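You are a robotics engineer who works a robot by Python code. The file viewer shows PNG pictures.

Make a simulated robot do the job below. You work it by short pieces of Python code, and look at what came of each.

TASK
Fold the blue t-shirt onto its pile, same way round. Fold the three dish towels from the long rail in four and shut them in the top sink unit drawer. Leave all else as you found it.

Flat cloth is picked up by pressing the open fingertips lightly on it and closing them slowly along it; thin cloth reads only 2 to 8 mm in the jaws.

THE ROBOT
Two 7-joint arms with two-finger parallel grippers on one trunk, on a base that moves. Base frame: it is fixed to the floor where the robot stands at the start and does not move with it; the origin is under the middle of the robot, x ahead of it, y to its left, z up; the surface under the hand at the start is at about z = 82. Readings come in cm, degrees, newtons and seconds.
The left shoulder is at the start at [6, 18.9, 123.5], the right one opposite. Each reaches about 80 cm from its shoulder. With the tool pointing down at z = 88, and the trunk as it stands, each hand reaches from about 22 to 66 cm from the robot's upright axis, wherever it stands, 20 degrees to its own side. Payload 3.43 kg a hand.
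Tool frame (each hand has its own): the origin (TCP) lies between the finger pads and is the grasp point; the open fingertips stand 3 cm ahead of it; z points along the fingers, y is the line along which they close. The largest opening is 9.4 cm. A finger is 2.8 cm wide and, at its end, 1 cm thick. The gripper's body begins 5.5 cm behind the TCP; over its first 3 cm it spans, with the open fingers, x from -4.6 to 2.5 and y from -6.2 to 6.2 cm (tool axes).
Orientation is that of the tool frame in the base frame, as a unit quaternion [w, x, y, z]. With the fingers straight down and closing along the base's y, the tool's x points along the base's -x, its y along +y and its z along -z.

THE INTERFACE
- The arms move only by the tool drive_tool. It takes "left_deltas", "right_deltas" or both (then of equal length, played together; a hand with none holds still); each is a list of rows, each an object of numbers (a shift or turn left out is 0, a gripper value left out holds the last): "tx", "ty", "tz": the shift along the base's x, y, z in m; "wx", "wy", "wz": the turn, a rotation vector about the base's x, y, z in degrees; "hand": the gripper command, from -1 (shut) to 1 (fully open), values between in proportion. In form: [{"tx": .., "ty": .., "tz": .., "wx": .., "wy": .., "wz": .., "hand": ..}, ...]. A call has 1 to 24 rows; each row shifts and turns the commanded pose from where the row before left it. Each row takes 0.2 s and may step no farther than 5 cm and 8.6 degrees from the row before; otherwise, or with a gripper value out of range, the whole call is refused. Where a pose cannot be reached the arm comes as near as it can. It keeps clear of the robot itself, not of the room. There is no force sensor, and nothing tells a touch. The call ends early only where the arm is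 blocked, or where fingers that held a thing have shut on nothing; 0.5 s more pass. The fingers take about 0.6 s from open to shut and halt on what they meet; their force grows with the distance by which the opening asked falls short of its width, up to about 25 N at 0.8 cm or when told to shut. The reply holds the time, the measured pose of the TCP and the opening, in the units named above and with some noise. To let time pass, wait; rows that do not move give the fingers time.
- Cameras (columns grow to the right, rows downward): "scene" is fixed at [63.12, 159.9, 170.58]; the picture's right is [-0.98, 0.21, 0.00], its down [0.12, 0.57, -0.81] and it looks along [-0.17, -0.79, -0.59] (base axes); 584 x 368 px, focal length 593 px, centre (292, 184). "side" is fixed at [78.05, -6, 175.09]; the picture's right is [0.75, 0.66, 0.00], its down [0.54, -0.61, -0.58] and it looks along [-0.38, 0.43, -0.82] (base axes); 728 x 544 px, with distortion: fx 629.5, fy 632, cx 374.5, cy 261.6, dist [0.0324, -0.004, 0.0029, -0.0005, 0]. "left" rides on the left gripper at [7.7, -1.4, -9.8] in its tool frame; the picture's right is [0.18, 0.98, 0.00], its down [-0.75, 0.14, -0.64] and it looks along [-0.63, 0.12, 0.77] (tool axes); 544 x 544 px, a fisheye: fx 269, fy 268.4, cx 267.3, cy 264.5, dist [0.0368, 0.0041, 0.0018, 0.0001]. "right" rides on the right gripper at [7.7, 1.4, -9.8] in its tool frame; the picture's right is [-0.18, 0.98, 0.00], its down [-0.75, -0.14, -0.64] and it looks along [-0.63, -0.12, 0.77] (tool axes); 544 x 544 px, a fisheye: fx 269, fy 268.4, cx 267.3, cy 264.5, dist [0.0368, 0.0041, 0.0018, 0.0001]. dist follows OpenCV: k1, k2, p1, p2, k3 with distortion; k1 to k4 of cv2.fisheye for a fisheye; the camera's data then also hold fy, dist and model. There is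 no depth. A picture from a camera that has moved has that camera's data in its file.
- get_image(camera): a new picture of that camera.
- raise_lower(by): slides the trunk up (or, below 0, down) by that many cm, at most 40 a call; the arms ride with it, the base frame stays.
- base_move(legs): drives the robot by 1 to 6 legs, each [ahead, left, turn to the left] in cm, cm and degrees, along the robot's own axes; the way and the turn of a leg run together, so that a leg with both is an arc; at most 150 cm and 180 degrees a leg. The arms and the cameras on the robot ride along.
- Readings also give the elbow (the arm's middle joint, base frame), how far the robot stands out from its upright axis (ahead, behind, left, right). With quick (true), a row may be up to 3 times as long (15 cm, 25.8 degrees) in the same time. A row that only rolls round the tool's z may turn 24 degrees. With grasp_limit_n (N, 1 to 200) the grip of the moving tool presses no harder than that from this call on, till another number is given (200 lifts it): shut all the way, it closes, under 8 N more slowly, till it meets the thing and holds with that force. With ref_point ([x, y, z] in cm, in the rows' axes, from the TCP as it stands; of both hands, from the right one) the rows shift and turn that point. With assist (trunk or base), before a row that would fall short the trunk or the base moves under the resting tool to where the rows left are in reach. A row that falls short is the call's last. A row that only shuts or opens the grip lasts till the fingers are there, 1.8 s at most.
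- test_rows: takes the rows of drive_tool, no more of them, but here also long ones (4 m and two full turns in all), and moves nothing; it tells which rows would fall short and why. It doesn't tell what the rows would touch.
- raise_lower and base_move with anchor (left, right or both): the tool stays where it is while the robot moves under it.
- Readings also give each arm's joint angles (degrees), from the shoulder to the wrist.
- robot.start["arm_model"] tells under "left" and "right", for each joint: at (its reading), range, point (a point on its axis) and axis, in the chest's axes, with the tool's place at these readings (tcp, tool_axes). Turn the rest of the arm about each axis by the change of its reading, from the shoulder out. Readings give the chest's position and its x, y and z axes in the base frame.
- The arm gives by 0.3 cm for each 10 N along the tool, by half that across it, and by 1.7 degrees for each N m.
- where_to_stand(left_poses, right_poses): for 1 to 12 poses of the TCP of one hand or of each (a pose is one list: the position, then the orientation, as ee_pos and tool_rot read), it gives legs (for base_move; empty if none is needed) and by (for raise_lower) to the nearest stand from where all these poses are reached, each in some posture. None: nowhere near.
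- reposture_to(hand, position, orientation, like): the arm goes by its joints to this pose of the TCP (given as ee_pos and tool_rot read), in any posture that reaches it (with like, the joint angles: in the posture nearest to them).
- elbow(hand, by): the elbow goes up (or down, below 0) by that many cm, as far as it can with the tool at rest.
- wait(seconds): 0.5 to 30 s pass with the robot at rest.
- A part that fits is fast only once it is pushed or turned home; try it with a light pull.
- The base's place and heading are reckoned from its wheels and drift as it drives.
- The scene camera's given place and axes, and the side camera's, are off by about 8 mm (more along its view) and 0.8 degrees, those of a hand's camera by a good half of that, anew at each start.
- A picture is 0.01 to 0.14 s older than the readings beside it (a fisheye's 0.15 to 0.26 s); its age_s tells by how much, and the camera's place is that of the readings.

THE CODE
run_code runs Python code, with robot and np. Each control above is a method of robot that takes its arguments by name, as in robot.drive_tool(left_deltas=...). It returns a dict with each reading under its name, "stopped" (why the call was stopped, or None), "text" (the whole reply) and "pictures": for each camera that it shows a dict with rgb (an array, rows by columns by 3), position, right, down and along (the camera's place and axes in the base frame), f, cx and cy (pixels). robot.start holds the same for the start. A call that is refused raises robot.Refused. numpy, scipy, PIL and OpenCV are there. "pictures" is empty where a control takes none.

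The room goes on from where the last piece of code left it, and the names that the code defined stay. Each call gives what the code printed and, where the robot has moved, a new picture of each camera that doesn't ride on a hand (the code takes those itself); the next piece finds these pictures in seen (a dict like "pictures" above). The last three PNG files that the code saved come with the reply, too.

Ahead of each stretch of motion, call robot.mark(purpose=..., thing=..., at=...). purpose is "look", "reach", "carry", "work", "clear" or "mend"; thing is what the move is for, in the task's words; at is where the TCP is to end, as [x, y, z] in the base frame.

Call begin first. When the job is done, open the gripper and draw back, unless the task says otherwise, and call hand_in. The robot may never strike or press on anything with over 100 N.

Request:
begin()

```text
The code runs in /workdir/runs/start0.
clock: 0.0
left_ee_pos: [45.68, 30.21, 102.7]
left_tool_rot: [0.003, 0.002, 1.0, 0.002]
left_gripper_width: 9.38
left_joint angles: [15.9, 34.8, 14.8, 97.9, -0.1, 32.1, -16.0]
left_elbow: [28.51, 25.3, 144.19]
right_ee_pos: [32.85, -11.16, 97.5]
right_tool_rot: [-0.004, -0.001, 1.0, -0.001]
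right_gripper_width: 9.38
right_joint angles: [-16.0, 22.9, 31.6, 118.4, 0.3, 7.3, 15.6]
right_elbow: [26.29, -13.11, 144.51]
trunk travel left (down, up): [-80.7, 18.3]
robot x, y, heading: [0.13, 0.05, 0.1]
stands out: [50.0, 23.0, 36.0, 27.0]
chest position: [0.22, 0.07, 123.46]
chest axes: [[1.0, 0.0, -0.0017], [0.0, 1.0, -0.0006], [0.0017, 0.0006, 1.0]]
at 0 s; pictures: scene, side
```

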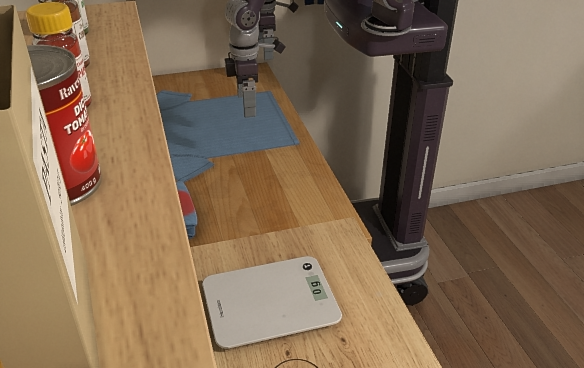

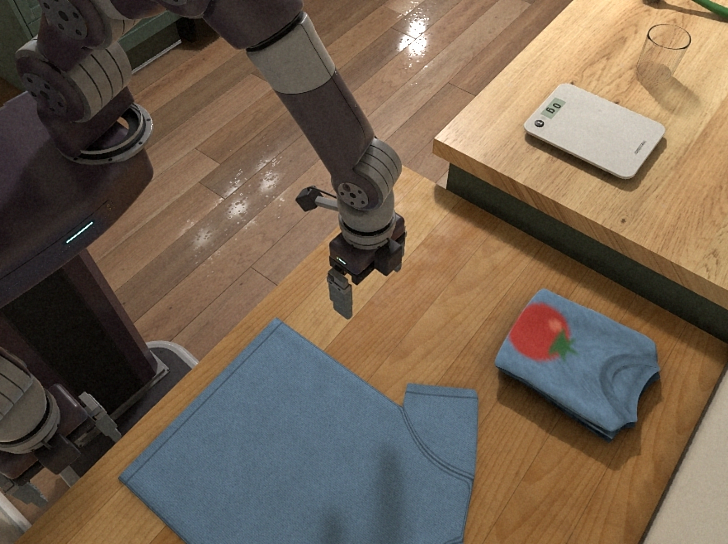

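```python
from PIL import Image
import cv2, json
print(robot.start.keys())
for k,v in robot.start.items():
    if k not in ('pictures',): print(k, v)
def save(p,name,scale=1):
    im=Image.fromarray(p['rgb'] if isinstance(p,dict) else p)
    if scale!=1: im=im.resize((int(im.width*scale),int(im.height*scale)),Image.LANCZOS)
    im.save(name)
L=robot.get_image(camera='left'); R=robot.get_image(camera='right')
print(L.keys())
for r in (L,R):
    for c,p in r['pictures'].items():
        print(c,{k:v for k,v in p.items() if k!='rgb'})
save(L['pictures']['left'],'L.png',1.6); save(R['pictures']['right'],'R.png',1.6)
```

```text
dict_keys(['stopped', 'text', 'clock', 'left_ee_pos', 'left_tool_rot', 'left_gripper_width', 'left_joint angles', 'left_elbow', 'right_ee_pos', 'right_tool_rot', 'right_gripper_width', 'right_joint angles', 'right_elbow', 'trunk travel left (down, up)', 'robot x, y, heading', 'stands out', 'chest position', 'chest axes', 'pictures', 'arm_model'])
stopped None
text clock: 0.0
left_ee_pos: [45.68, 30.21, 102.7]
left_tool_rot: [0.003, 0.002, 1.0, 0.002]
left_gripper_width: 9.38
left_joint angles: [15.9, 34.8, 14.8, 97.9, -0.1, 32.1, -16.0]
left_elbow: [28.51, 25.3, 144.19]
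right_ee_pos: [32.85, -11.16, 97.5]
right_tool_rot: [-0.004, -0.001, 1.0, -0.001]
right_gripper_width: 9.38
right_joint angles: [-16.0, 22.9, 31.6, 118.4, 0.3, 7.3, 15.6]
right_elbow: [26.29, -13.11, 144.51]
trunk travel left (down, up): [-80.7, 18.3]
robot x, y, heading: [0.13, 0.05, 0.1]
stands out: [50.0, 23.0, 36.0, 27.0]
chest position: [0.22, 0.07, 123.46]
chest axes: [[1.0, 0.0, -0.0017], [0.0, 1.0, -0.0006], [0.0017, 0.0006, 1.0]]
clock 0.0
left_ee_pos [45.68, 30.21, 102.7]
left_tool_rot [0.003, 0.002, 1.0, 0.002]
left_gripper_width 9.38
left_joint angles [15.9, 34.8, 14.8, 97.9, -0.1, 32.1, -16.0]
left_elbow [28.51, 25.3, 144.19]
right_ee_pos [32.85, -11.16, 97.5]
right_tool_rot [-0.004, -0.001, 1.0, -0.001]
right_gripper_width 9.38
right_joint angles [-16.0, 22.9, 31.6, 118.4, 0.3, 7.3, 15.6]
right_elbow [26.29, -13.11, 144.51]
trunk travel left (down, up) [-80.7, 18.3]
robot x, y, heading [0.13, 0.05, 0.1]
stands out [50.0, 23.0, 36.0, 27.0]
chest position [0.22, 0.07, 123.46]
chest axes [[1.0, 0.0, -0.0017], [0.0, 1.0, -0.0006], [0.0017, 0.0006, 1.0]]
arm_model {'left': {'at': [15.89, 34.75, 14.77, 97.85, -0.11, 32.07, -15.99], 'range': [[-129.0, 129.0], [-18.0, 155.0], [-26.0, 95.0], [2.0, 147.0], [-164.0, 164.0], [-115.0, 55.0], [-172.0, 172.0]], 'point': [[5.81, 18.81, -9.94], [5.79, 18.81, 0.06], [14.47, 21.28, 13.12], [28.24, 25.2, 20.82], [35.55, 27.28, 15.41], [45.11, 30.0, -0.06], [45.19, 30.03, -7.06]], 'axis': [[-0.0017, -0.0006, 1.0], [-0.2739, 0.9618, 0.0001], [-0.2739, 0.9618, 0.0001], [-0.2739, 0.9618, 0.0001], [-0.52, -0.1482, 0.8412], [-0.2723, 0.9622, 0.0012], [-0.0108, -0.0043, 0.9999]], 'slides': [False, False, False, False, False, False, False], 'tcp': [45.33, 30.09, -20.56], 'tool_axes': [[-0.9999, 0.0033, -0.0108], [0.0032, 1.0, 0.0043],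 [0.0108, 0.0043, -0.9999]]}, 'right': {'at': [-16.0, 22.93, 31.62, 118.43, 0.31, 7.32, 15.58], 'range': [[-129.0, 129.0], [-18.0, 155.0], [-26.0, 95.0], [2.0, 147.0], [-164.0, 164.0], [-115.0, 55.0], [-172.0, 172.0]], 'point': [[5.81, -18.95, -9.96], [5.79, -18.96, 0.04], [11.71, -17.26, 14.67], [26.07, -13.15, 21.08], [30.41, -11.9, 12.92], [32.6, -11.27, -5.33], [32.58, -11.27, -12.33]], 'axis': [[0.0017, 0.0006, -1.0], [-0.2756, 0.9613, 0.0001], [-0.2756, 0.9613, 0.0001], [-0.2756, 0.9613, 0.0001], [0.1193, 0.0343, -0.9923], [-0.2705, 0.9627, 0.0008], [-0.0034, -0.0001, -1.0]], 'slides': [False, False, False, False, False, False, False], 'tcp': [32.53, -11.27, -25.83], 'tool_axes': [[-1.0, -0.002, 0.0034], [-0.002, 1.0, -0.0001], [-0.0034, -0.0001, -1.0]]}}
dict_keys(['stopped', 'text', 'taken', 'pictures'])
left {'position': array([ 38.04,  28.71, 112.38]), 'right': array([-0.1806,  0.9836,  0.0011]), 'down': array([0.7492, 0.1369, 0.6479]), 'along': array([ 0.6371,  0.1178, -0.7617]), 'f': 269.0, 'cx': 267.3, 'cy': 264.5, 'fy': 268.4, 'dist': array([0.0368, 0.0041, 0.0018, 0.0001]), 'model': 'fisheye', 'age_s': 0.195}
right {'position': array([ 25.3 ,  -9.69, 107.28]), 'right': array([ 0.182 ,  0.9833, -0.0032]), 'down': array([ 0.7583, -0.1383,  0.6371]), 'along': array([ 0.626 , -0.1185, -0.7708]), 'f': 269.0, 'cx': 267.3, 'cy': 264.5, 'fy': 268.4, 'dist': array([0.0368, 0.0041, 0.0018, 0.0001]), 'model': 'fisheye', 'age_s': 0.225}
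at 0 s; pictures: L.png, R.png
```

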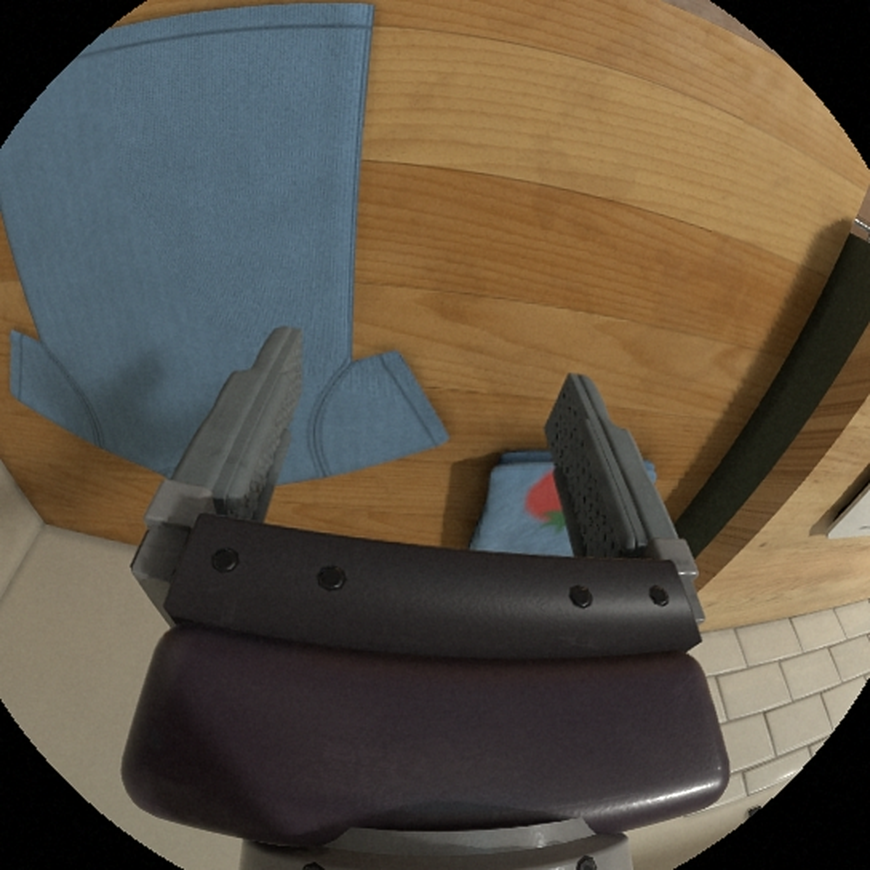

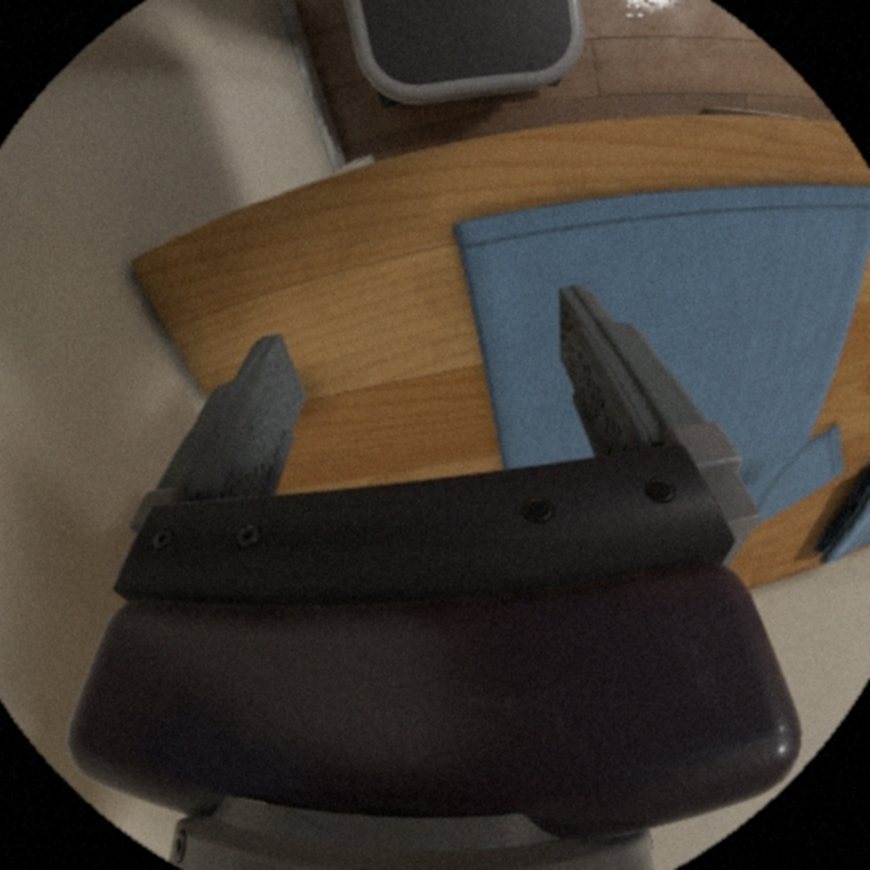

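```python
from scipy.spatial.transform import Rotation as Rot
from PIL import ImageDraw
def cam(c):
    return robot.get_image(camera=c)['pictures'][c]
def Kmat(p): return np.array([[p['f'],0,p['cx']],[0,p.get('fy',p['f']),p['cy']],[0,0,1.]])
def Rm(p): return np.array([p['right'],p['down'],p['along']],float)
def proj(p,P):
    P=np.asarray(P,float); sh=P.shape[:-1]
    X=(P.reshape(-1,3)-np.array(p['position']))@Rm(p).T
    fx=p['f']; fy=p.get('fy',fx)
    d=p.get('dist')
    if p.get('model')=='fisheye':
        r=np.hypot(X[:,0],X[:,1]); th=np.arctan2(r,X[:,2])
        td=th*(1+d[0]*th**2+d[1]*th**4+d[2]*th**6+d[3]*th**8)
        s=td/np.maximum(r,1e-9)
        u=X[:,0]*s; v=X[:,1]*s
        bad=th>1.25
    else:
        z=np.maximum(X[:,2],1e-6); u=X[:,0]/z; v=X[:,1]/z; bad=(X[:,2]<=0)|(u*u+v*v>2)
        if d is not None:
            r2=u*u+v*v; k=1+d[0]*r2+d[1]*r2**2+d[4]*r2**3
            u,v=u*k+2*d[2]*u*v+d[3]*(r2+2*u*u), v*k+d[2]*(r2+2*v*v)+2*d[3]*u*v
    o=np.stack([u*fx+p['cx'],v*fy+p['cy']],-1); o[bad]=-1e4
    return o.reshape(sh+(2,))
def ray(p,uv):
    uv=np.array(uv,float).reshape(-1,1,2)
    d=p.get('dist')
    if p.get('model')=='fisheye':
        x=(uv[:,0,0]-p['cx'])/p['f']; y=(uv[:,0,1]-p['cy'])/p['fy']; td=np.hypot(x,y); th=td.copy()
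        for i in range(20): th=td/(1+d[0]*th**2+d[1]*th**4+d[2]*th**6+d[3]*th**8)
        s=np.sin(th)/np.maximum(td,1e-9)
        v=np.stack([x*s,y*s,np.cos(th)],-1)
    else:
        n=cv2.undistortPoints(uv,Kmat(p),np.array(d) if d is not None else None).reshape(-1,2)
        v=np.c_[n,np.ones(len(n))]
    v=v@Rm(p); return v/np.linalg.norm(v,axis=1,keepdims=True)
def hit(p,uv,z,ax=2):
    v=ray(p,uv); o=np.array(p['position'],float)
    return o+v*((z-o[ax])/v[:,ax])[:,None]
def tri(*obs):
    A=np.zeros((3,3)); b=np.zeros(3); L=[]
    for p,uv in obs:
        v=ray(p,uv)[0]; o=np.array(p['position'],float); M=np.eye(3)-np.outer(v,v); A+=M; b+=M@o; L.append((M,o))
    X=np.linalg.solve(A,b)
    return X.round(2),[round(float(np.linalg.norm(M@(X-o))),2) for M,o in L]
def top(p,z,x0,x1,y0,y1,s=10,name=None,grid=5):
    # picture up = +x, left = +y
    xs=x1-np.arange(int((x1-x0)*s))/s; ys=y1-np.arange(int((y1-y0)*s))/s
    X,Y=np.meshgrid(xs,ys,indexing='ij')
    uv=proj(p,np.stack([X,Y,np.full_like(X,z)],-1)).astype(np.float32)
    im=cv2.remap(p['rgb'],uv[...,0],uv[...,1],cv2.INTER_CUBIC)
    I=Image.fromarray(im).convert('RGB'); D=ImageDraw.Draw(I,'RGBA')
    if grid:
        for x in np.arange(np.ceil(x0/grid)*grid,x1,grid):
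            D.line([(0,(x1-x)*s),(I.width,(x1-x)*s)],fill=(255,255,255,60)); D.text((2,(x1-x)*s),f'{x:.0f}',fill=(255,255,0,255))
        for y in np.arange(np.ceil(y0/grid)*grid,y1,grid):
            D.line([((y1-y)*s,0),((y1-y)*s,I.height)],fill=(255,255,255,60)); D.text(((y1-y)*s+2,2),f'{y:.0f}',fill=(255,255,0,255))
    if name: I.save(name)
    return I
S0=cam('side'); C0=cam('scene'); L0=L['pictures']['left']; R0=R['pictures']['right']
print({k:v for k,v in S0.items() if k!='rgb'},{k:v for k,v in C0.items() if k!='rgb'})
top(S0,82,20,95,-35,70,10,'a.png'); top(L0,82,20,95,-35,70,10,'b.png')
save(Image.fromarray(S0['rgb']).crop((470,260,690,460)).resize((1100,1000),Image.LANCZOS).__array__(),'c.png')
print(tri((S0,(277,319)),(L0,(372/1.6,4/1.6)),(C0,(298,144))))
print(tri((S0,(120,479)),(R0,(455/1.6,224/1.6)),(C0,(272,91))))
print(tri((S0,(479,390)),(L0,(449/1.6,438/1.6))))
print(tri((S0,(408,384)),(L0,(397/1.6,351/1.6)),(C0,(213,165))))
```

```text
{'position': array([ 78.05,  -6.  , 175.09]), 'right': array([0.7505, 0.6609, 0.    ]), 'down': array([ 0.5388, -0.6118, -0.5791]), 'along': array([-0.3827,  0.4346, -0.8153]), 'f': 629.5, 'cx': 374.5, 'cy': 261.6, 'fy': 632.0, 'dist': array([ 0.0324, -0.004 ,  0.0029, -0.0005,  0.    ]), 'model': 'radial', 'age_s': 0.077} {'position': array([ 63.12, 159.9 , 170.58]), 'right': array([-0.9777,  0.2099,  0.    ]), 'down': array([ 0.1231,  0.5734, -0.81  ]), 'along': array([-0.17  , -0.7919, -0.5865]), 'f': 593.0, 'cx': 292.0, 'cy': 184.0, 'age_s': 0.075}
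Traceback (most recent call last):
  File "code2", line 64, in <module>
    save(Image.fromarray(S0['rgb']).crop((470,260,690,460)).resize((1100,1000),Image.LANCZOS).__array__(),'c.png')
         ^^^^^^^^^^^^^^^^^^^^^^^^^^^^^^^^^^^^^^^^^^^^^^^^^^^^^^^^^^^^^^^^^^^^^^^^^^^^^^^^^^^^^^^^^^^^^^
AttributeError: 'Image' object has no attribute '__array__'
at 0 s; pictures: a.png, b.png
```

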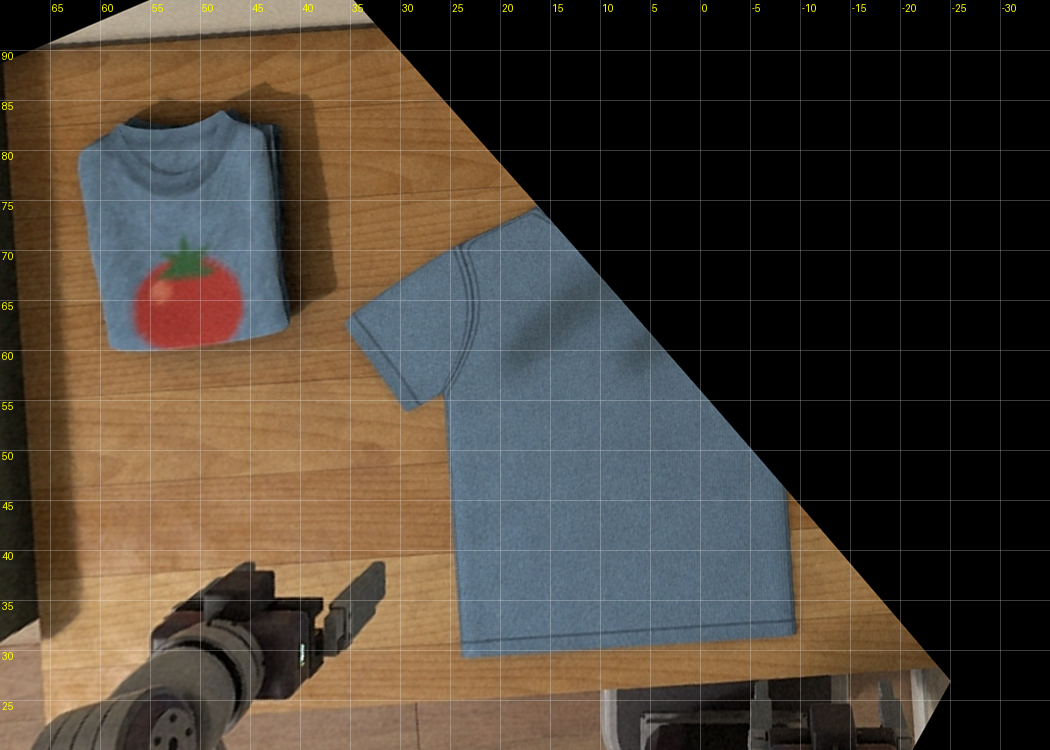

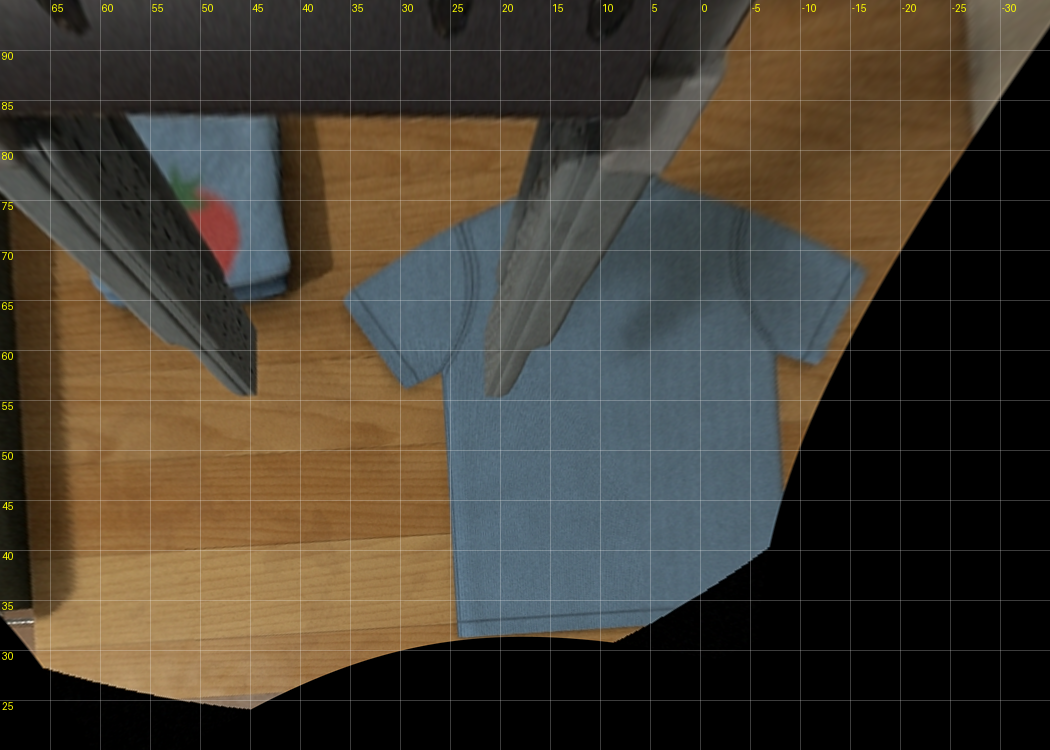

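```python
def crop(p,box,s,name): 
    im=Image.fromarray(p['rgb']).crop(box); im.resize((int(im.width*s),int(im.height*s)),Image.LANCZOS).save(name)
crop(S0,(470,260,690,460),5,'c.png')
crop(C0,(140,60,340,260),5,'d.png')
top(R0,82,20,95,-35,70,10,'a.png')
print(tri((S0,(277,319)),(L0,(372/1.6,4/1.6)),(C0,(298,144))))
print(tri((S0,(120,479)),(R0,(455/1.6,224/1.6)),(C0,(272,91))))
print(tri((S0,(479,390)),(L0,(449/1.6,438/1.6))))
print(tri((S0,(408,384)),(L0,(397/1.6,351/1.6)),(C0,(213,165))))
print(proj(S0,[45.68,30.21-4.7,99.7]),proj(C0,[45.68,30.21+4.7,99.7]))
```

```text
(array([31.45, 23.72, 83.29]), [1.03, 0.59, 0.74])
(array([32.31, -9.51, 82.59]), [0.11, 1.05, 1.04])
(array([63.4 , 35.29, 83.66]), [0.08, 0.08])
(array([55.4 , 29.15, 83.32]), [1.04, 0.35, 0.92])
[349.53732773 311.74838549] [254.05080586 116.22213195]
at 0 s; pictures: c.png, d.png, a.png
```

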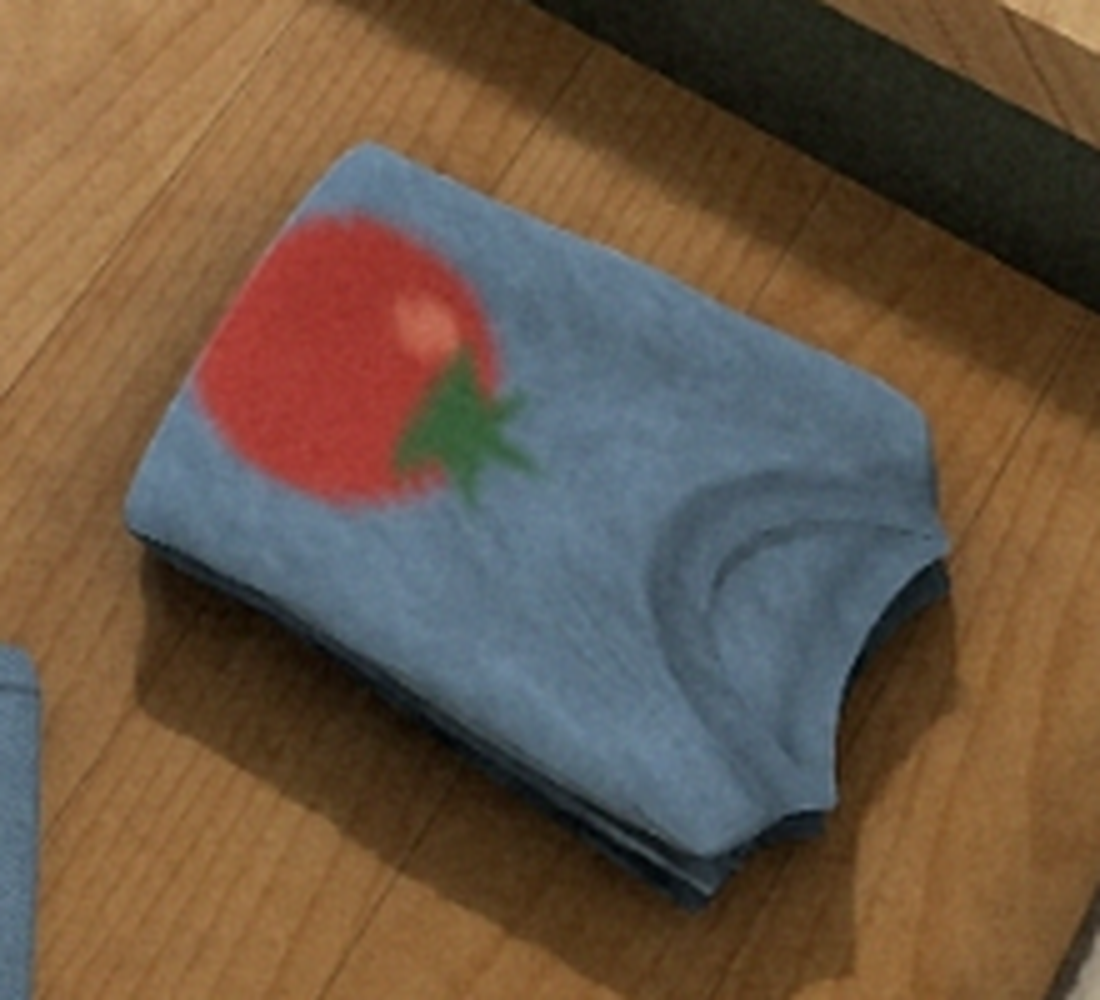

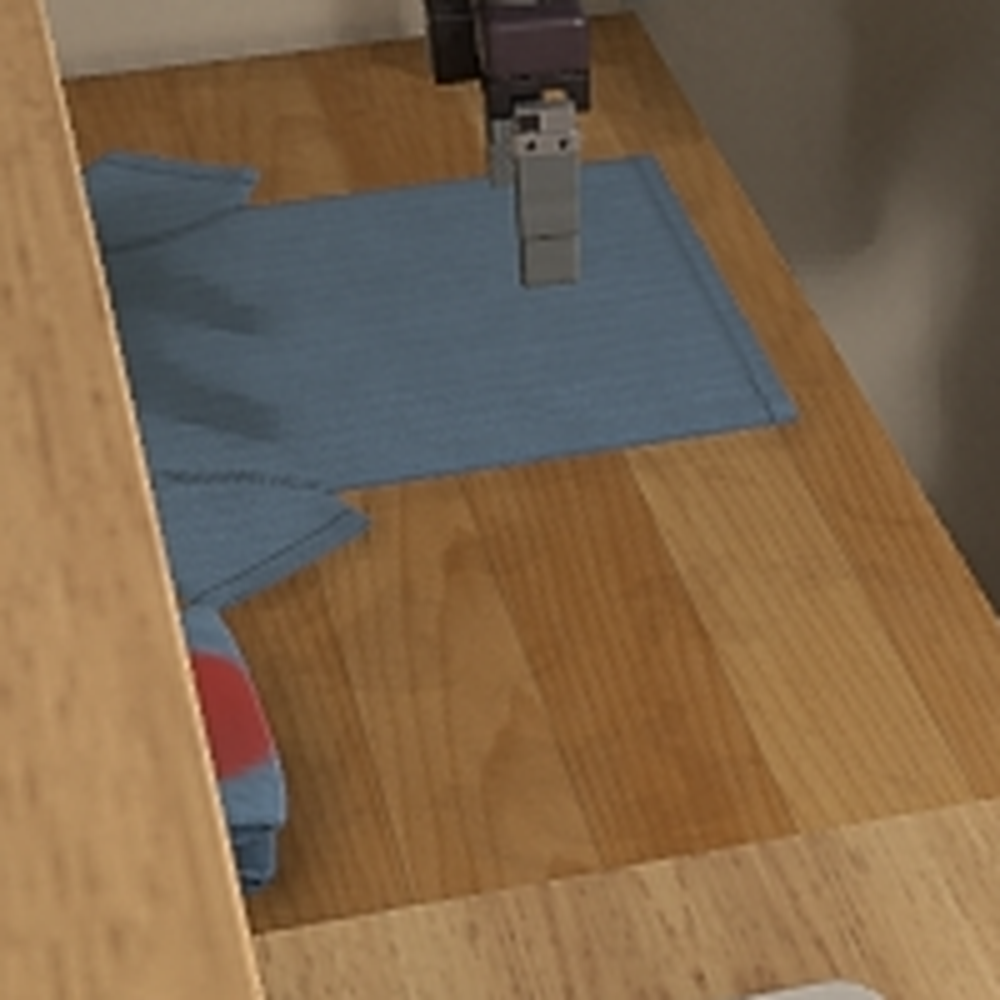

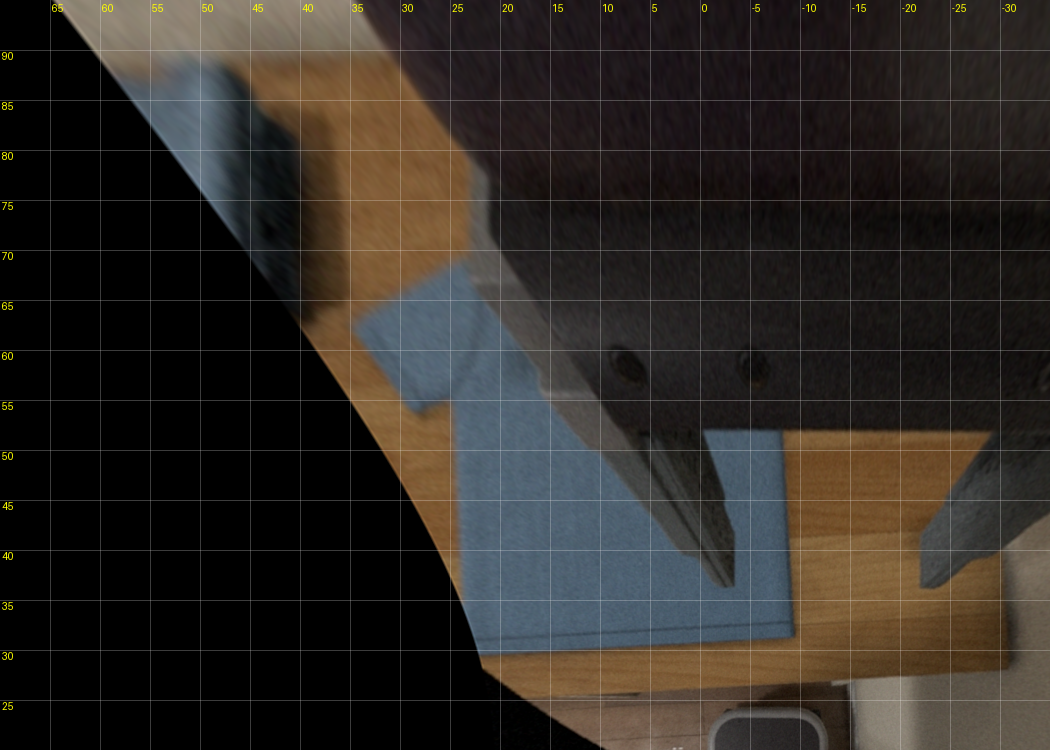

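```python
AM=robot.start['arm_model']
def fk(h,q):
    m=AM[h]; R=np.eye(3); t=np.zeros(3); pts=[]
    for i in range(7):
        p=np.array(m['point'][i]); a=np.array(m['axis'][i]); a=a/np.linalg.norm(a)
        pts.append(R@p+t)
        Ri=Rot.from_rotvec(a*np.radians(q[i]-m['at'][i])).as_matrix()
        t=R@(p-Ri@p)+t; R=R@Ri
    return R@np.array(m['tcp'])+t, R@np.array(m['tool_axes']).T, np.array(pts)
print(fk('left',AM['left']['at']))
for z in (15,20,25,30):
    print(z,hit(R0,[(470/1.6,100/1.6),(375/1.6,75/1.6),(580/1.6,50/1.6)],z).round(1), hit(S0,[(195,360)],z).round(1),hit(C0,[(428,262)],z).round(1))
print('wall base',hit(R0,[(335/1.6,165/1.6),(290/1.6,10/1.6)],0).round(1),hit(C0,[(440,200),(583,178)],0).round(1))
print('table corners',hit(R0,[(133/1.6,260/1.6)],82).round(1),hit(C0,[(267,63)],82).round(1))
print('pile', tri((S0,(470+128/5,260+520/5)),(L0,(492/1.6,468/1.6))), tri((S0,(470+368/5,260+145/5)),(C0,(140+275/5,60+825/5))))
print('chest', tri((S0,(80,232)),(C0,(338,24))))
crop(C0,(300,0,500,330),3,'a.png'); crop(S0,(0,0,300,544),2,'b.png')
Q=[0,0,1,0]
for x in (62,66,70,74):
    print(x,robot.where_to_stand(left_poses=[[x,16,85]+Q,[32,16,85]+Q],right_poses=[[x,3,85]+Q,[32,0,85]+Q])['text'])
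```

```text
(array([ 45.33,  30.09, -20.56]), array([[-0.9999,  0.0032,  0.0108],
       [ 0.0033,  1.    ,  0.0043],
       [-0.0108,  0.0043, -0.9999]]), array([[ 5.81, 18.81, -9.94],
       [ 5.79, 18.81,  0.06],
       [14.47, 21.28, 13.12],
       [28.24, 25.2 , 20.82],
       [35.55, 27.28, 15.41],
       [45.11, 30.  , -0.06],
       [45.19, 30.03, -7.06]]))
15 [[ 22.4  -1.2  15. ]
 [ 14.  -18.1  15. ]
 [ 14.1  21.7  15. ]] [[-12.6  21.   15. ]] [[-21.7   9.9  15. ]]
20 [[ 22.5  -1.7  20. ]
 [ 14.6 -17.6  20. ]
 [ 14.7  20.   20. ]] [[-9.8 20.1 20. ]] [[-19.   14.7  20. ]]
25 [[ 22.7  -2.1  25. ]
 [ 15.3 -17.2  25. ]
 [ 15.3  18.3  25. ]] [[-6.9 19.3 25. ]] [[-16.3  19.5  25. ]]
30 [[ 22.9  -2.6  30. ]
 [ 15.9 -16.7  30. ]
 [ 16.   16.6  30. ]] [[-4.1 18.4 30. ]] [[-13.6  24.3  30. ]]
wall base [[ 30.8 -33.3   0. ]
 [ -8.3 -34.4   0. ]] [[ -52.   -43.1    0. ]
 [-128.9  -45.     0. ]]
table corners [[ 28.1 -30.6  82. ]] [[ 30.8 -33.1  82. ]]
pile (array([63.33, 38.96, 86.9 ]), [0.06, 0.06]) (array([62.09, 56.11, 85.96]), [0.83, 0.83])
chest (array([ 16.78,   6.79, 110.44]), [0.58, 0.58])
62 legs: [[7.5, 7.5, 0.0]]
by: -20.0
66 legs: [[15.0, 7.5, 0.0]]
by: 10.0
70 legs: None
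by: None
74 legs: None
by: None
at 0 s; pictures: scene, side, a.png, b.png
```

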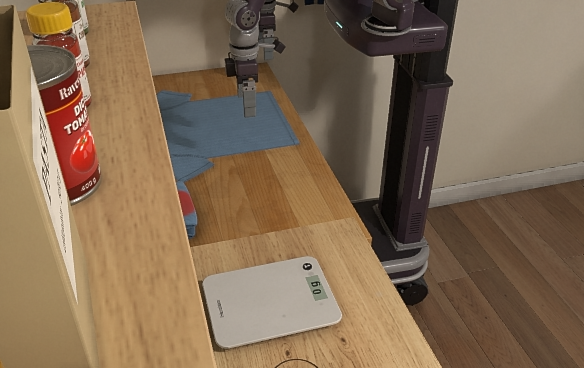

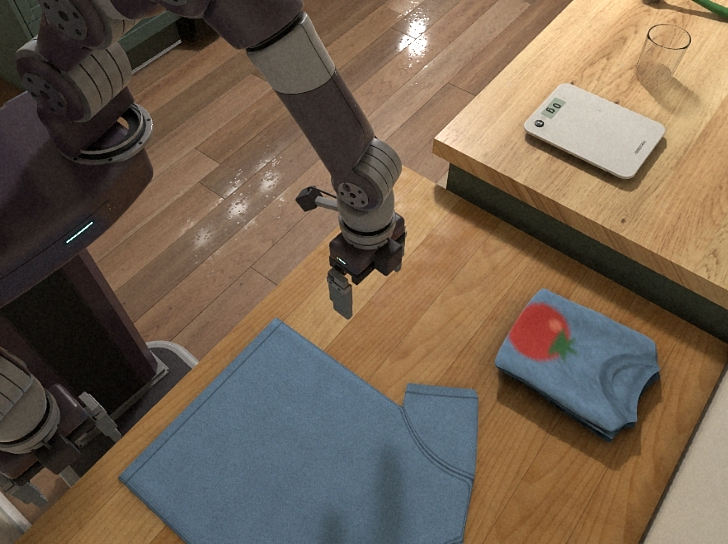

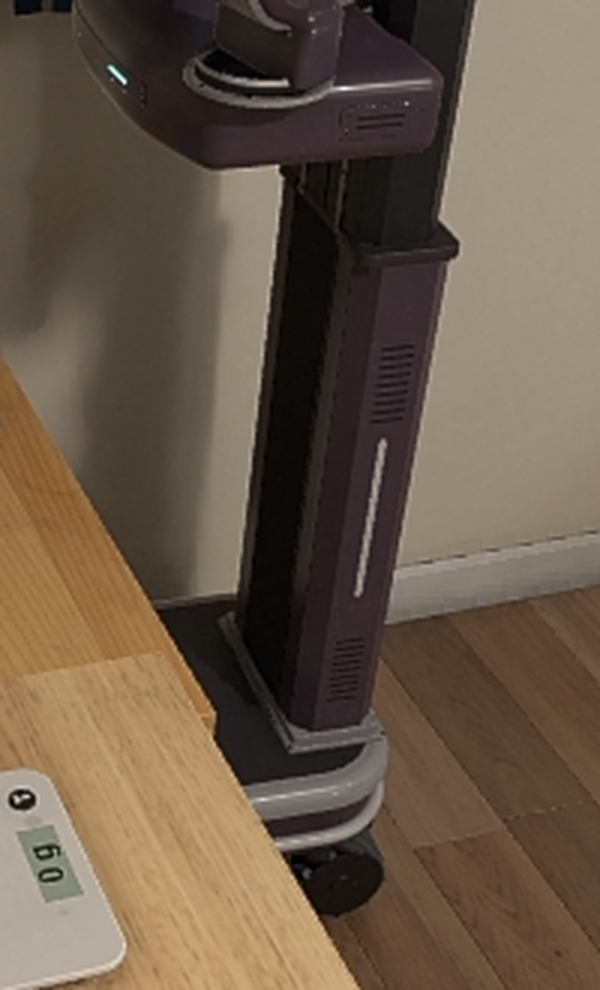

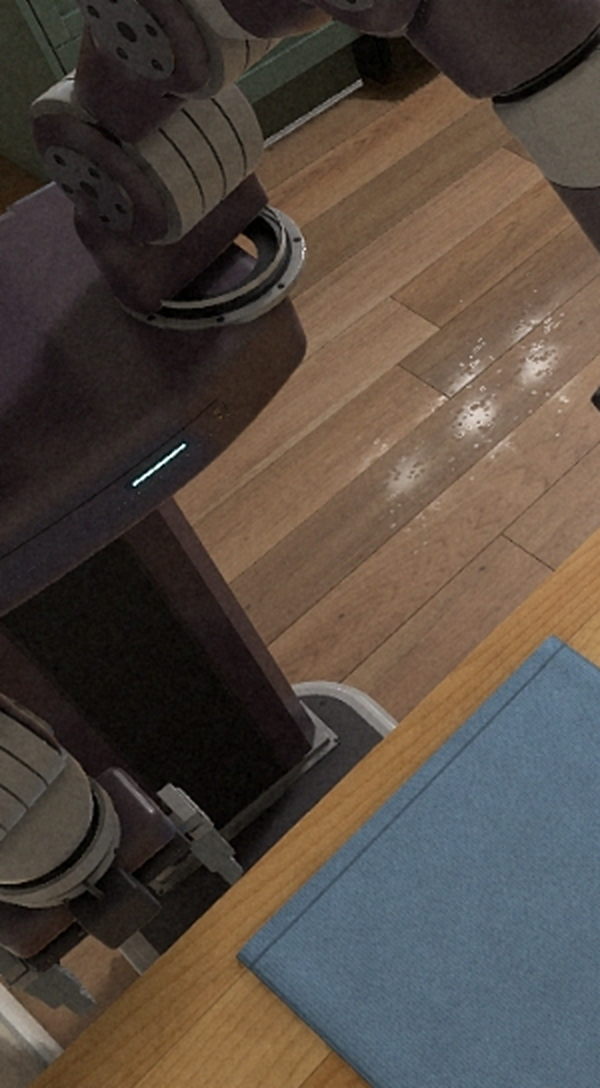

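```python
np.set_printoptions(suppress=True,precision=2,linewidth=160)
for z in (82.3,83):
    print('z',z)
    print(' S',hit(S0,[(277,319),(120,479),(479,390),(408,384),(402,405),(473,478)],z)[:,:2].round(1).tolist())
    print(' L',hit(L0,np.array([(372,4),(449,438),(397,351),(352,358),(10,397),(12,330),(38,338)])/1.6,z)[:,:2].round(1).tolist())
    print(' R',hit(R0,np.array([(455,224),(843,470),(836,427)])/1.6,z)[:,:2].round(1).tolist())
    print(' C',hit(C0,[(298.5,143.5),(271,91),(213.5,164.5),(191.5,94.5),(162,91)],z)[:,:2].round(1).tolist())
top(S0,86.6,55,92,30,66,22,'a.png')
crop(L0,(130,170,450,400),3.5,'b.png'); crop(R0,(90,150,480,360),3,'c.png')
```

```text
z 82.3
 S [[29.9, 23.6], [32.2, -9.4], [63.2, 35.8], [54.2, 29.2], [55.7, 25.9], [70.5, 24.2]]
 L [[31.4, 24.1], [64.6, 35.7], [56.1, 29.5], [57.4, 25.9], [68.1, -16.6], [58.5, -11.1], [59.1, -7.3]]
 R [[31.3, -9.3], [61.7, 34.1], [53.7, 28.2]]
 C [[31.7, 22.2], [33.4, -11.0], [56.1, 27.7], [58.8, -13.9], [67.9, -18.4]]
z 83
 S [[30.3, 23.4], [32.6, -9.4], [63.3, 35.5], [54.3, 28.9], [55.8, 25.6], [70.5, 24.0]]
 L [[31.6, 24.2], [64.0, 35.5], [55.7, 29.5], [56.9, 26.0], [67.4, -15.5], [58.0, -10.2], [58.7, -6.5]]
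 R [[31.2, -9.3], [60.7, 32.9], [52.9, 27.1]]
 C [[31.9, 23.3], [33.6, -9.6], [56.1, 28.7], [58.8, -12.5], [67.9, -17.0]]
at 0 s; pictures: a.png, b.png, c.png
```

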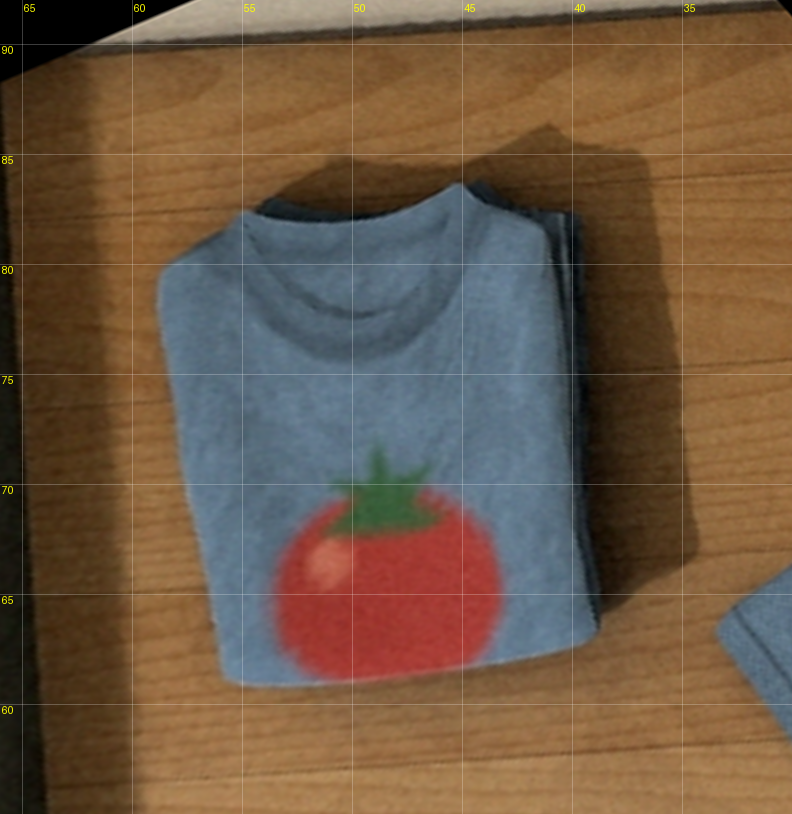

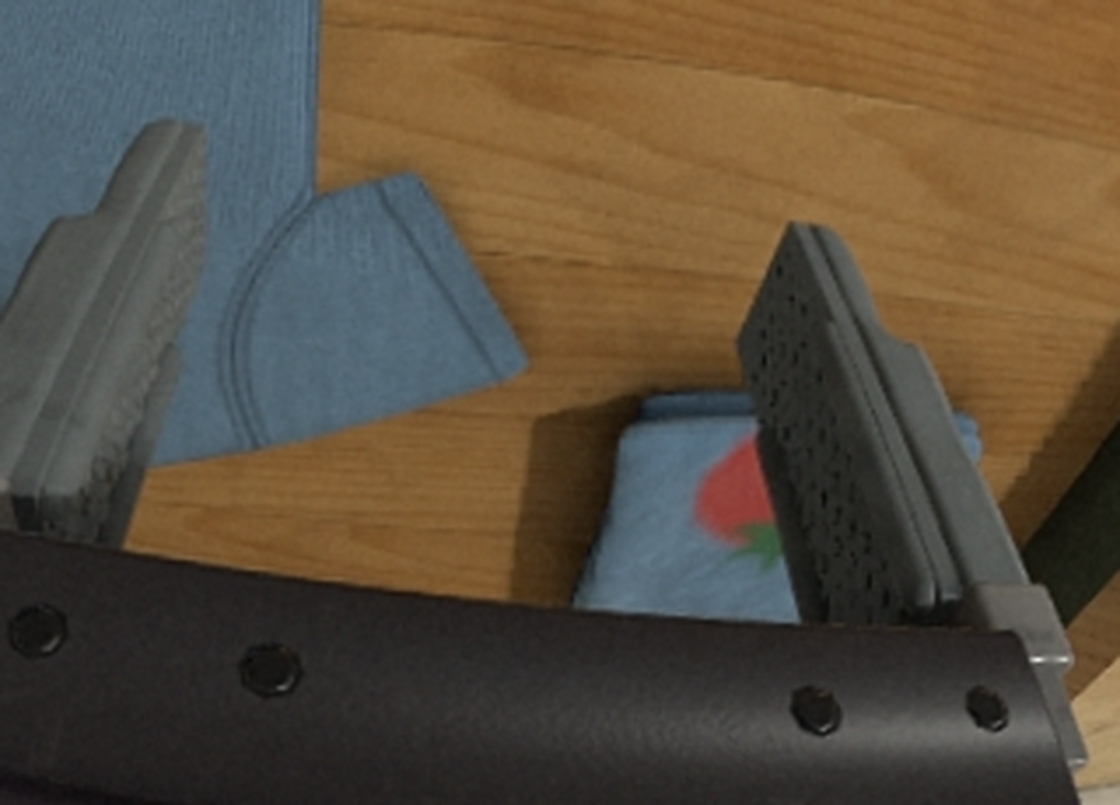

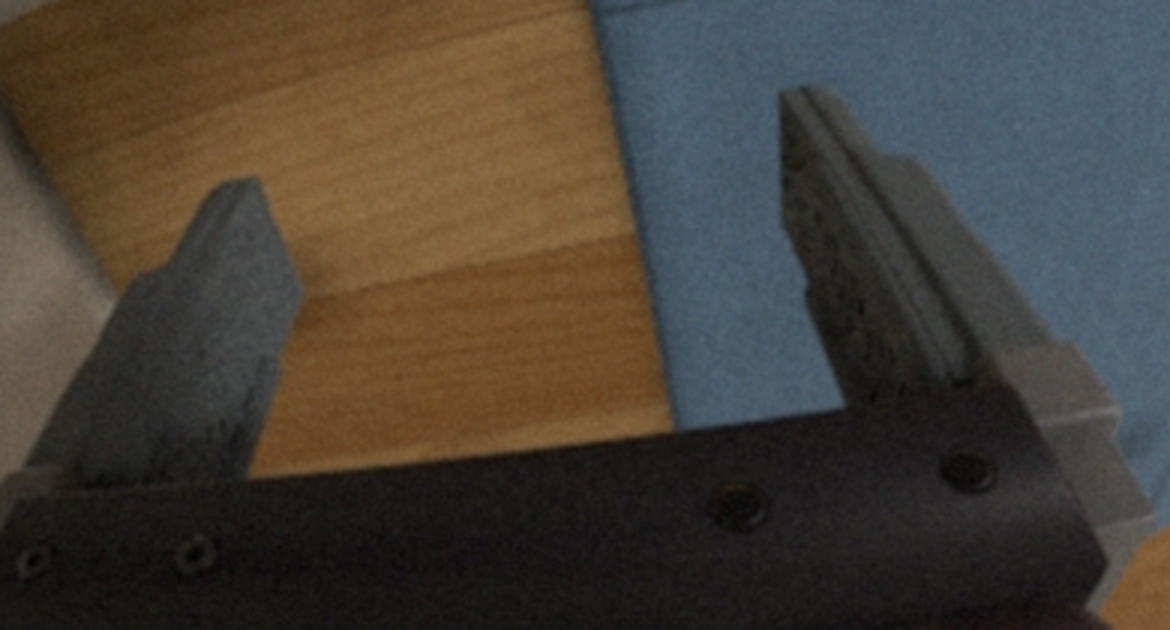

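```python
from scipy.optimize import least_squares
from scipy.interpolate import PchipInterpolator, CubicSpline
from scipy.spatial.transform import Slerp, RotationSpline
A=lambda *a: np.array(a[0] if len(a)==1 else a,float)
def unit(v): v=A(v); return v/np.linalg.norm(v)
def q2R(q): return Rot.from_quat([q[1],q[2],q[3],q[0]])
def R2q(R): q=R.as_quat(); return [float(q[3]),float(q[0]),float(q[1]),float(q[2])]
def ori(z,y):
    z=unit(z); y=A(y); y=unit(y-z*(y@z)); return Rot.from_matrix(np.c_[np.cross(y,z),y,z])
def rv(ax,deg): return Rot.from_rotvec(unit(ax)*np.radians(deg))
ST=dict(robot.start); CMD={}; GR={'left':9.4,'right':9.4}
def upd(r):
    for k,v in r.items():
        if k not in('pictures',): ST[k]=v
    return r
def sync(hs=('left','right')):
    for h in hs: CMD[h]=(A(ST[h+'_ee_pos']),q2R(ST[h+'_tool_rot']))
sync()
def show():
    for h in('left','right'):
        R=q2R(ST[h+'_tool_rot']); M=R.as_matrix()
        print(h,A(ST[h+'_ee_pos']),'err',A(ST[h+'_ee_pos'])-CMD[h][0],'%.1f°'%np.degrees((R*CMD[h][1].inv()).magnitude()),'z',M[:,2],'y',M[:,1],'w',ST[h+'_gripper_width'],'q',ST[h+'_joint angles'])
    print('base',ST['robot x, y, heading'],'chest z',ST['chest position'][2],'t',ST['clock'],'stopped',ST['stopped'])
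def rows(h,path):
    p,R=CMD[h]; out=[]
    for (p2,R2,g) in path:
        d=(A(p2)-p)/100; w=np.degrees((R2*R.inv()).as_rotvec())
        r=dict(tx=d[0],ty=d[1],tz=d[2],wx=w[0],wy=w[1],wz=w[2])
        if g is not None: r['hand']=float(np.clip(g/4.7-1,-1,1))
        out.append({k:float(v) for k,v in r.items()}); p,R=A(p2),R2
    return out
def steps(rs): return (max(100*np.linalg.norm([r['tx'],r['ty'],r['tz']]) for r in rs), max(np.linalg.norm([r['wx'],r['wy'],r['wz']]) for r in rs))
def test(L=None,R=None):
    kw={}
    if L: kw['left_deltas']=rows('left',L)
    if R: kw['right_deltas']=rows('right',R)
    print([np.round(steps(v),1) for v in kw.values()],[len(v) for v in kw.values()])
    print(robot.test_rows(**kw)['text'])
def go(L=None,R=None,quiet=False,**kw):
    if L: kw['left_deltas']=rows('left',L)
    if R: kw['right_deltas']=rows('right',R)
    r=upd(robot.drive_tool(**kw))
    for h,P in(('left',L),('right',R)):
        if P:
            CMD[h]=(A(P[-1][0]),P[-1][1])
            gs=[x[2] for x in P if x[2] is not None]
            if gs: GR[h]=gs[-1]
    if r['stopped']: print('STOPPED:',r['text'])
    if not quiet: show()
    return r
def path(h,wps,n,start=None,ease=0.5,times=None):
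    # wps: (pos,rot,grip); smooth curve through them in n rows
    p0,R0_=CMD[h] if start is None else start[:2]
    g0=GR[h] if start is None or start[2] is None else start[2]
    P=[A(p0)];Rs=[R0_];G=[g0]
    for p,R,g in wps:
        P.append(P[-1] if p is None else A(p)); Rs.append(Rs[-1] if R is None else R); G.append(G[-1] if g is None else g)
    if times is None:
        d=[max(np.linalg.norm(P[i+1]-P[i])/5,np.degrees((Rs[i+1]*Rs[i].inv()).magnitude())/8.6,0.3) for i in range(len(wps))]
        T=np.r_[0,np.cumsum(d)]
    else: T=np.r_[0,times]
    T=T/T[-1]; s=np.arange(1,n+1)/n; s=np.clip(s-ease*np.sin(2*np.pi*s)/(2*np.pi),0,1)
    pp=PchipInterpolator(T,np.array(P))(s); rr=Slerp(T,Rot.concatenate(Rs))(s); gg=np.interp(s,T,G)
    same=all(g==g0 for g in G)
    return [(pp[i],rr[i],None if same else gg[i]) for i in range(n)]
def ik(h,pos,R,base,cz,q0=None):
    B=rv([0,0,1],base[2]); pl=B.inv().apply(A(pos)-A(base[0],base[1],cz)); Rl=B.inv()*R
    lo,hi=A(AM[h]['range']).T; q0=A(ST[h+'_joint angles'] if q0 is None else q0); q0=np.clip(q0,lo+1.1,hi-1.1)
    def f(q):
        p,M,_=fk(h,q)
        return np.r_[p-pl,(Rot.from_matrix(M)*Rl.inv()).as_rotvec()*30,0.001*(q-q0)]
    s=least_squares(f,q0,bounds=(lo+1,hi-1))
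    pts=B.apply(fk(h,s.x)[2])+A(base[0],base[1],cz)
    return s.x,np.linalg.norm(s.fun[:6]),pts
def ikpath(h,P,base=None,cz=None,q0=None,every=1,pr=True):
    base=ST['robot x, y, heading'] if base is None else base; cz=ST['chest position'][2] if cz is None else cz
    out=[]
    for i,(p,R,g) in enumerate(P):
        q0,e,pts=ik(h,p,R,base,cz,q0); out.append((q0,e,pts))
        if pr and (i%every==0 or i==len(P)-1): print(h[0],i,A(p).round(1),'q',q0.round(0),'e %.2f'%e,'elb',pts[3].round(0),'wr',pts[5].round(0))
    return out
Z=A(0,0,1)
O=A(31.65,7.3,0); U=rv(Z,4).apply([1,0,0]); V=rv(Z,4).apply([0,1,0])
def sp(u,v,z): return O+u*U+v*V+z*Z
DOWN=ori(-Z,V)
def tl(fwd,side): return rv(U,side)*rv(V,-fwd)*DOWN   # fwd: points to +u; side: points to +v
def tip2tcp(p,R): return A(p)-3*R.as_matrix()[:,2]
for cz in (123.5,117):
  for base in ([6,7,4],):
    print(cz,base)
    ikpath('left',[(tip2tcp(sp(u,v,z),R),R,0) for u,v,z,R in [(32,23,82.4,tl(8,0)),(32,8.5,95,tl(15,0)),(32,-4,83.5,tl(22,35))]],base,cz)
    ikpath('right',[(tip2tcp(sp(u,v,z),R),R,0) for u,v,z,R in [(2.5,15,82.4,tl(0,0)),(2.5,8.5,88,tl(0,10)),(2.5,3,83.5,tl(0,45))]],base,cz)
```

```text
123.5 [6, 7, 4]
l 0 [61.6 32.4 85.4] q [ 3. 73. 10. 65.  1. 24. -4.] e 0.00 elb [ 42.  30. 127.] wr [ 59.  32. 106.]
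l 1 [62.2 18.  97.9] q [-14.  52.  12.  80. -10.  23.  23.] e 0.00 elb [ 38.  21. 137.] wr [ 57.  18. 118.]
l 2 [62.8  3.9 85.8] q [-40.  98. -12.  51. -50.  54.  65.] e 3.30 elb [ 36.   8. 119.] wr [ 54.  -5. 102.]
r 0 [33.1 22.4 85.4] q [-56.  57.  24.  85.   0.  14.  55.] e 0.00 elb [ 28.  14. 131.] wr [ 33.  22. 106.]
r 1 [33.6 15.4 91. ] q [-44.  52.   9. 120. -44. -10.  89.] e 0.00 elb [ 32.   9. 138.] wr [ 34.  12. 111.]
r 2 [34.1  8.4 85.6] q [-10.  68.  22. 114. -60. -53.  60.] e 0.00 elb [ 43.  -4. 126.] wr [ 35.  -6. 100.]
117 [6, 7, 4]
l 0 [61.6 32.4 85.4] q [ 3. 62. 11. 72.  1. 27. -4.] e 0.00 elb [ 40.  30. 126.] wr [ 59.  32. 106.]
l 1 [62.2 18.  97.9] q [-14.  45.   9.  82.  -7.  29.  21.] e 0.00 elb [ 36.  21. 135.] wr [ 57.  18. 118.]
l 2 [62.8  3.9 85.8] q [-40.  87. -12.  62. -50.  54.  65.] e 3.16 elb [ 37.   8. 119.] wr [ 54.  -5. 102.]
r 0 [33.1 22.4 85.4] q [-56.  46.  23.  92.   0.  19.  55.] e 0.00 elb [ 27.  12. 130.] wr [ 33.  22. 106.]
r 1 [33.6 15.4 91. ] q [-44.  11.  56.  94.  31.  14.  15.] e 0.00 elb [ 26.   3. 136.] wr [ 34.  12. 111.]
r 2 [34.1  8.4 85.6] q [-10.   6.  94.  75.  94.  44. -82.] e 0.00 elb [ 29.  -8. 127.] wr [ 35.  -6. 100.]
at 0 s; pictures: none, as the robot has not moved
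```

```python
def rel(P,base,dz=0):
    b0=ST['robot x, y, heading']; B=rv(Z,b0[2]-base[2])
    return [(B.apply(A(p)-A(base[0],base[1],0))+A(b0[0],b0[1],-dz),B*R,g) for p,R,g in P]
def sidefold(s,n=12,zt=82.5,vf=8.5,far=(32,21.0),near=(2.5,13.3),endfar=(22,12),endnear=(0,35)):
    F=[];N=[]
    for i in range(n+1):
        t=i/n; a=np.pi*t
        for (u,v),out,(f1,s1),f0,k in((far,F,endfar,8,0.85),(near,N,endnear,0,0.9)):
            r=v-vf; R=tl(f0+(f1-f0)*t,s*s1*t)
            out.append((tip2tcp(sp(u,s*(vf+r*np.cos(a)),zt+k*r*np.sin(a)+1.2*t),R),R,None))
    return F,N
for base in ([6,7,4],[6,11,4]):
  F,N=sidefold(1,6); print(base); test(L=rel(F,base),R=rel(N,base))
for base in ([6,7,4],[6,4,4]):
  F,N=sidefold(-1,6); print(base); test(R=rel(F,base),L=rel(N,base))
```

```text
[6, 7, 4]
[array([23.3,  7.7]), array([26.4,  5.8])] [7, 7]
every row is in reach
[6, 11, 4]
[array([25.2,  7.7]), array([23.1,  5.8])] [7, 7]
every row is in reach
[6, 7, 4]
[array([51.1,  5.8]), array([29.5,  8.5])] [7, 7]
every row is in reach
[6, 4, 4]
[array([48.5,  5.8]), array([28.7,  8.5])] [7, 7]
every row is in reach
at 0 s; pictures: scene, side
```

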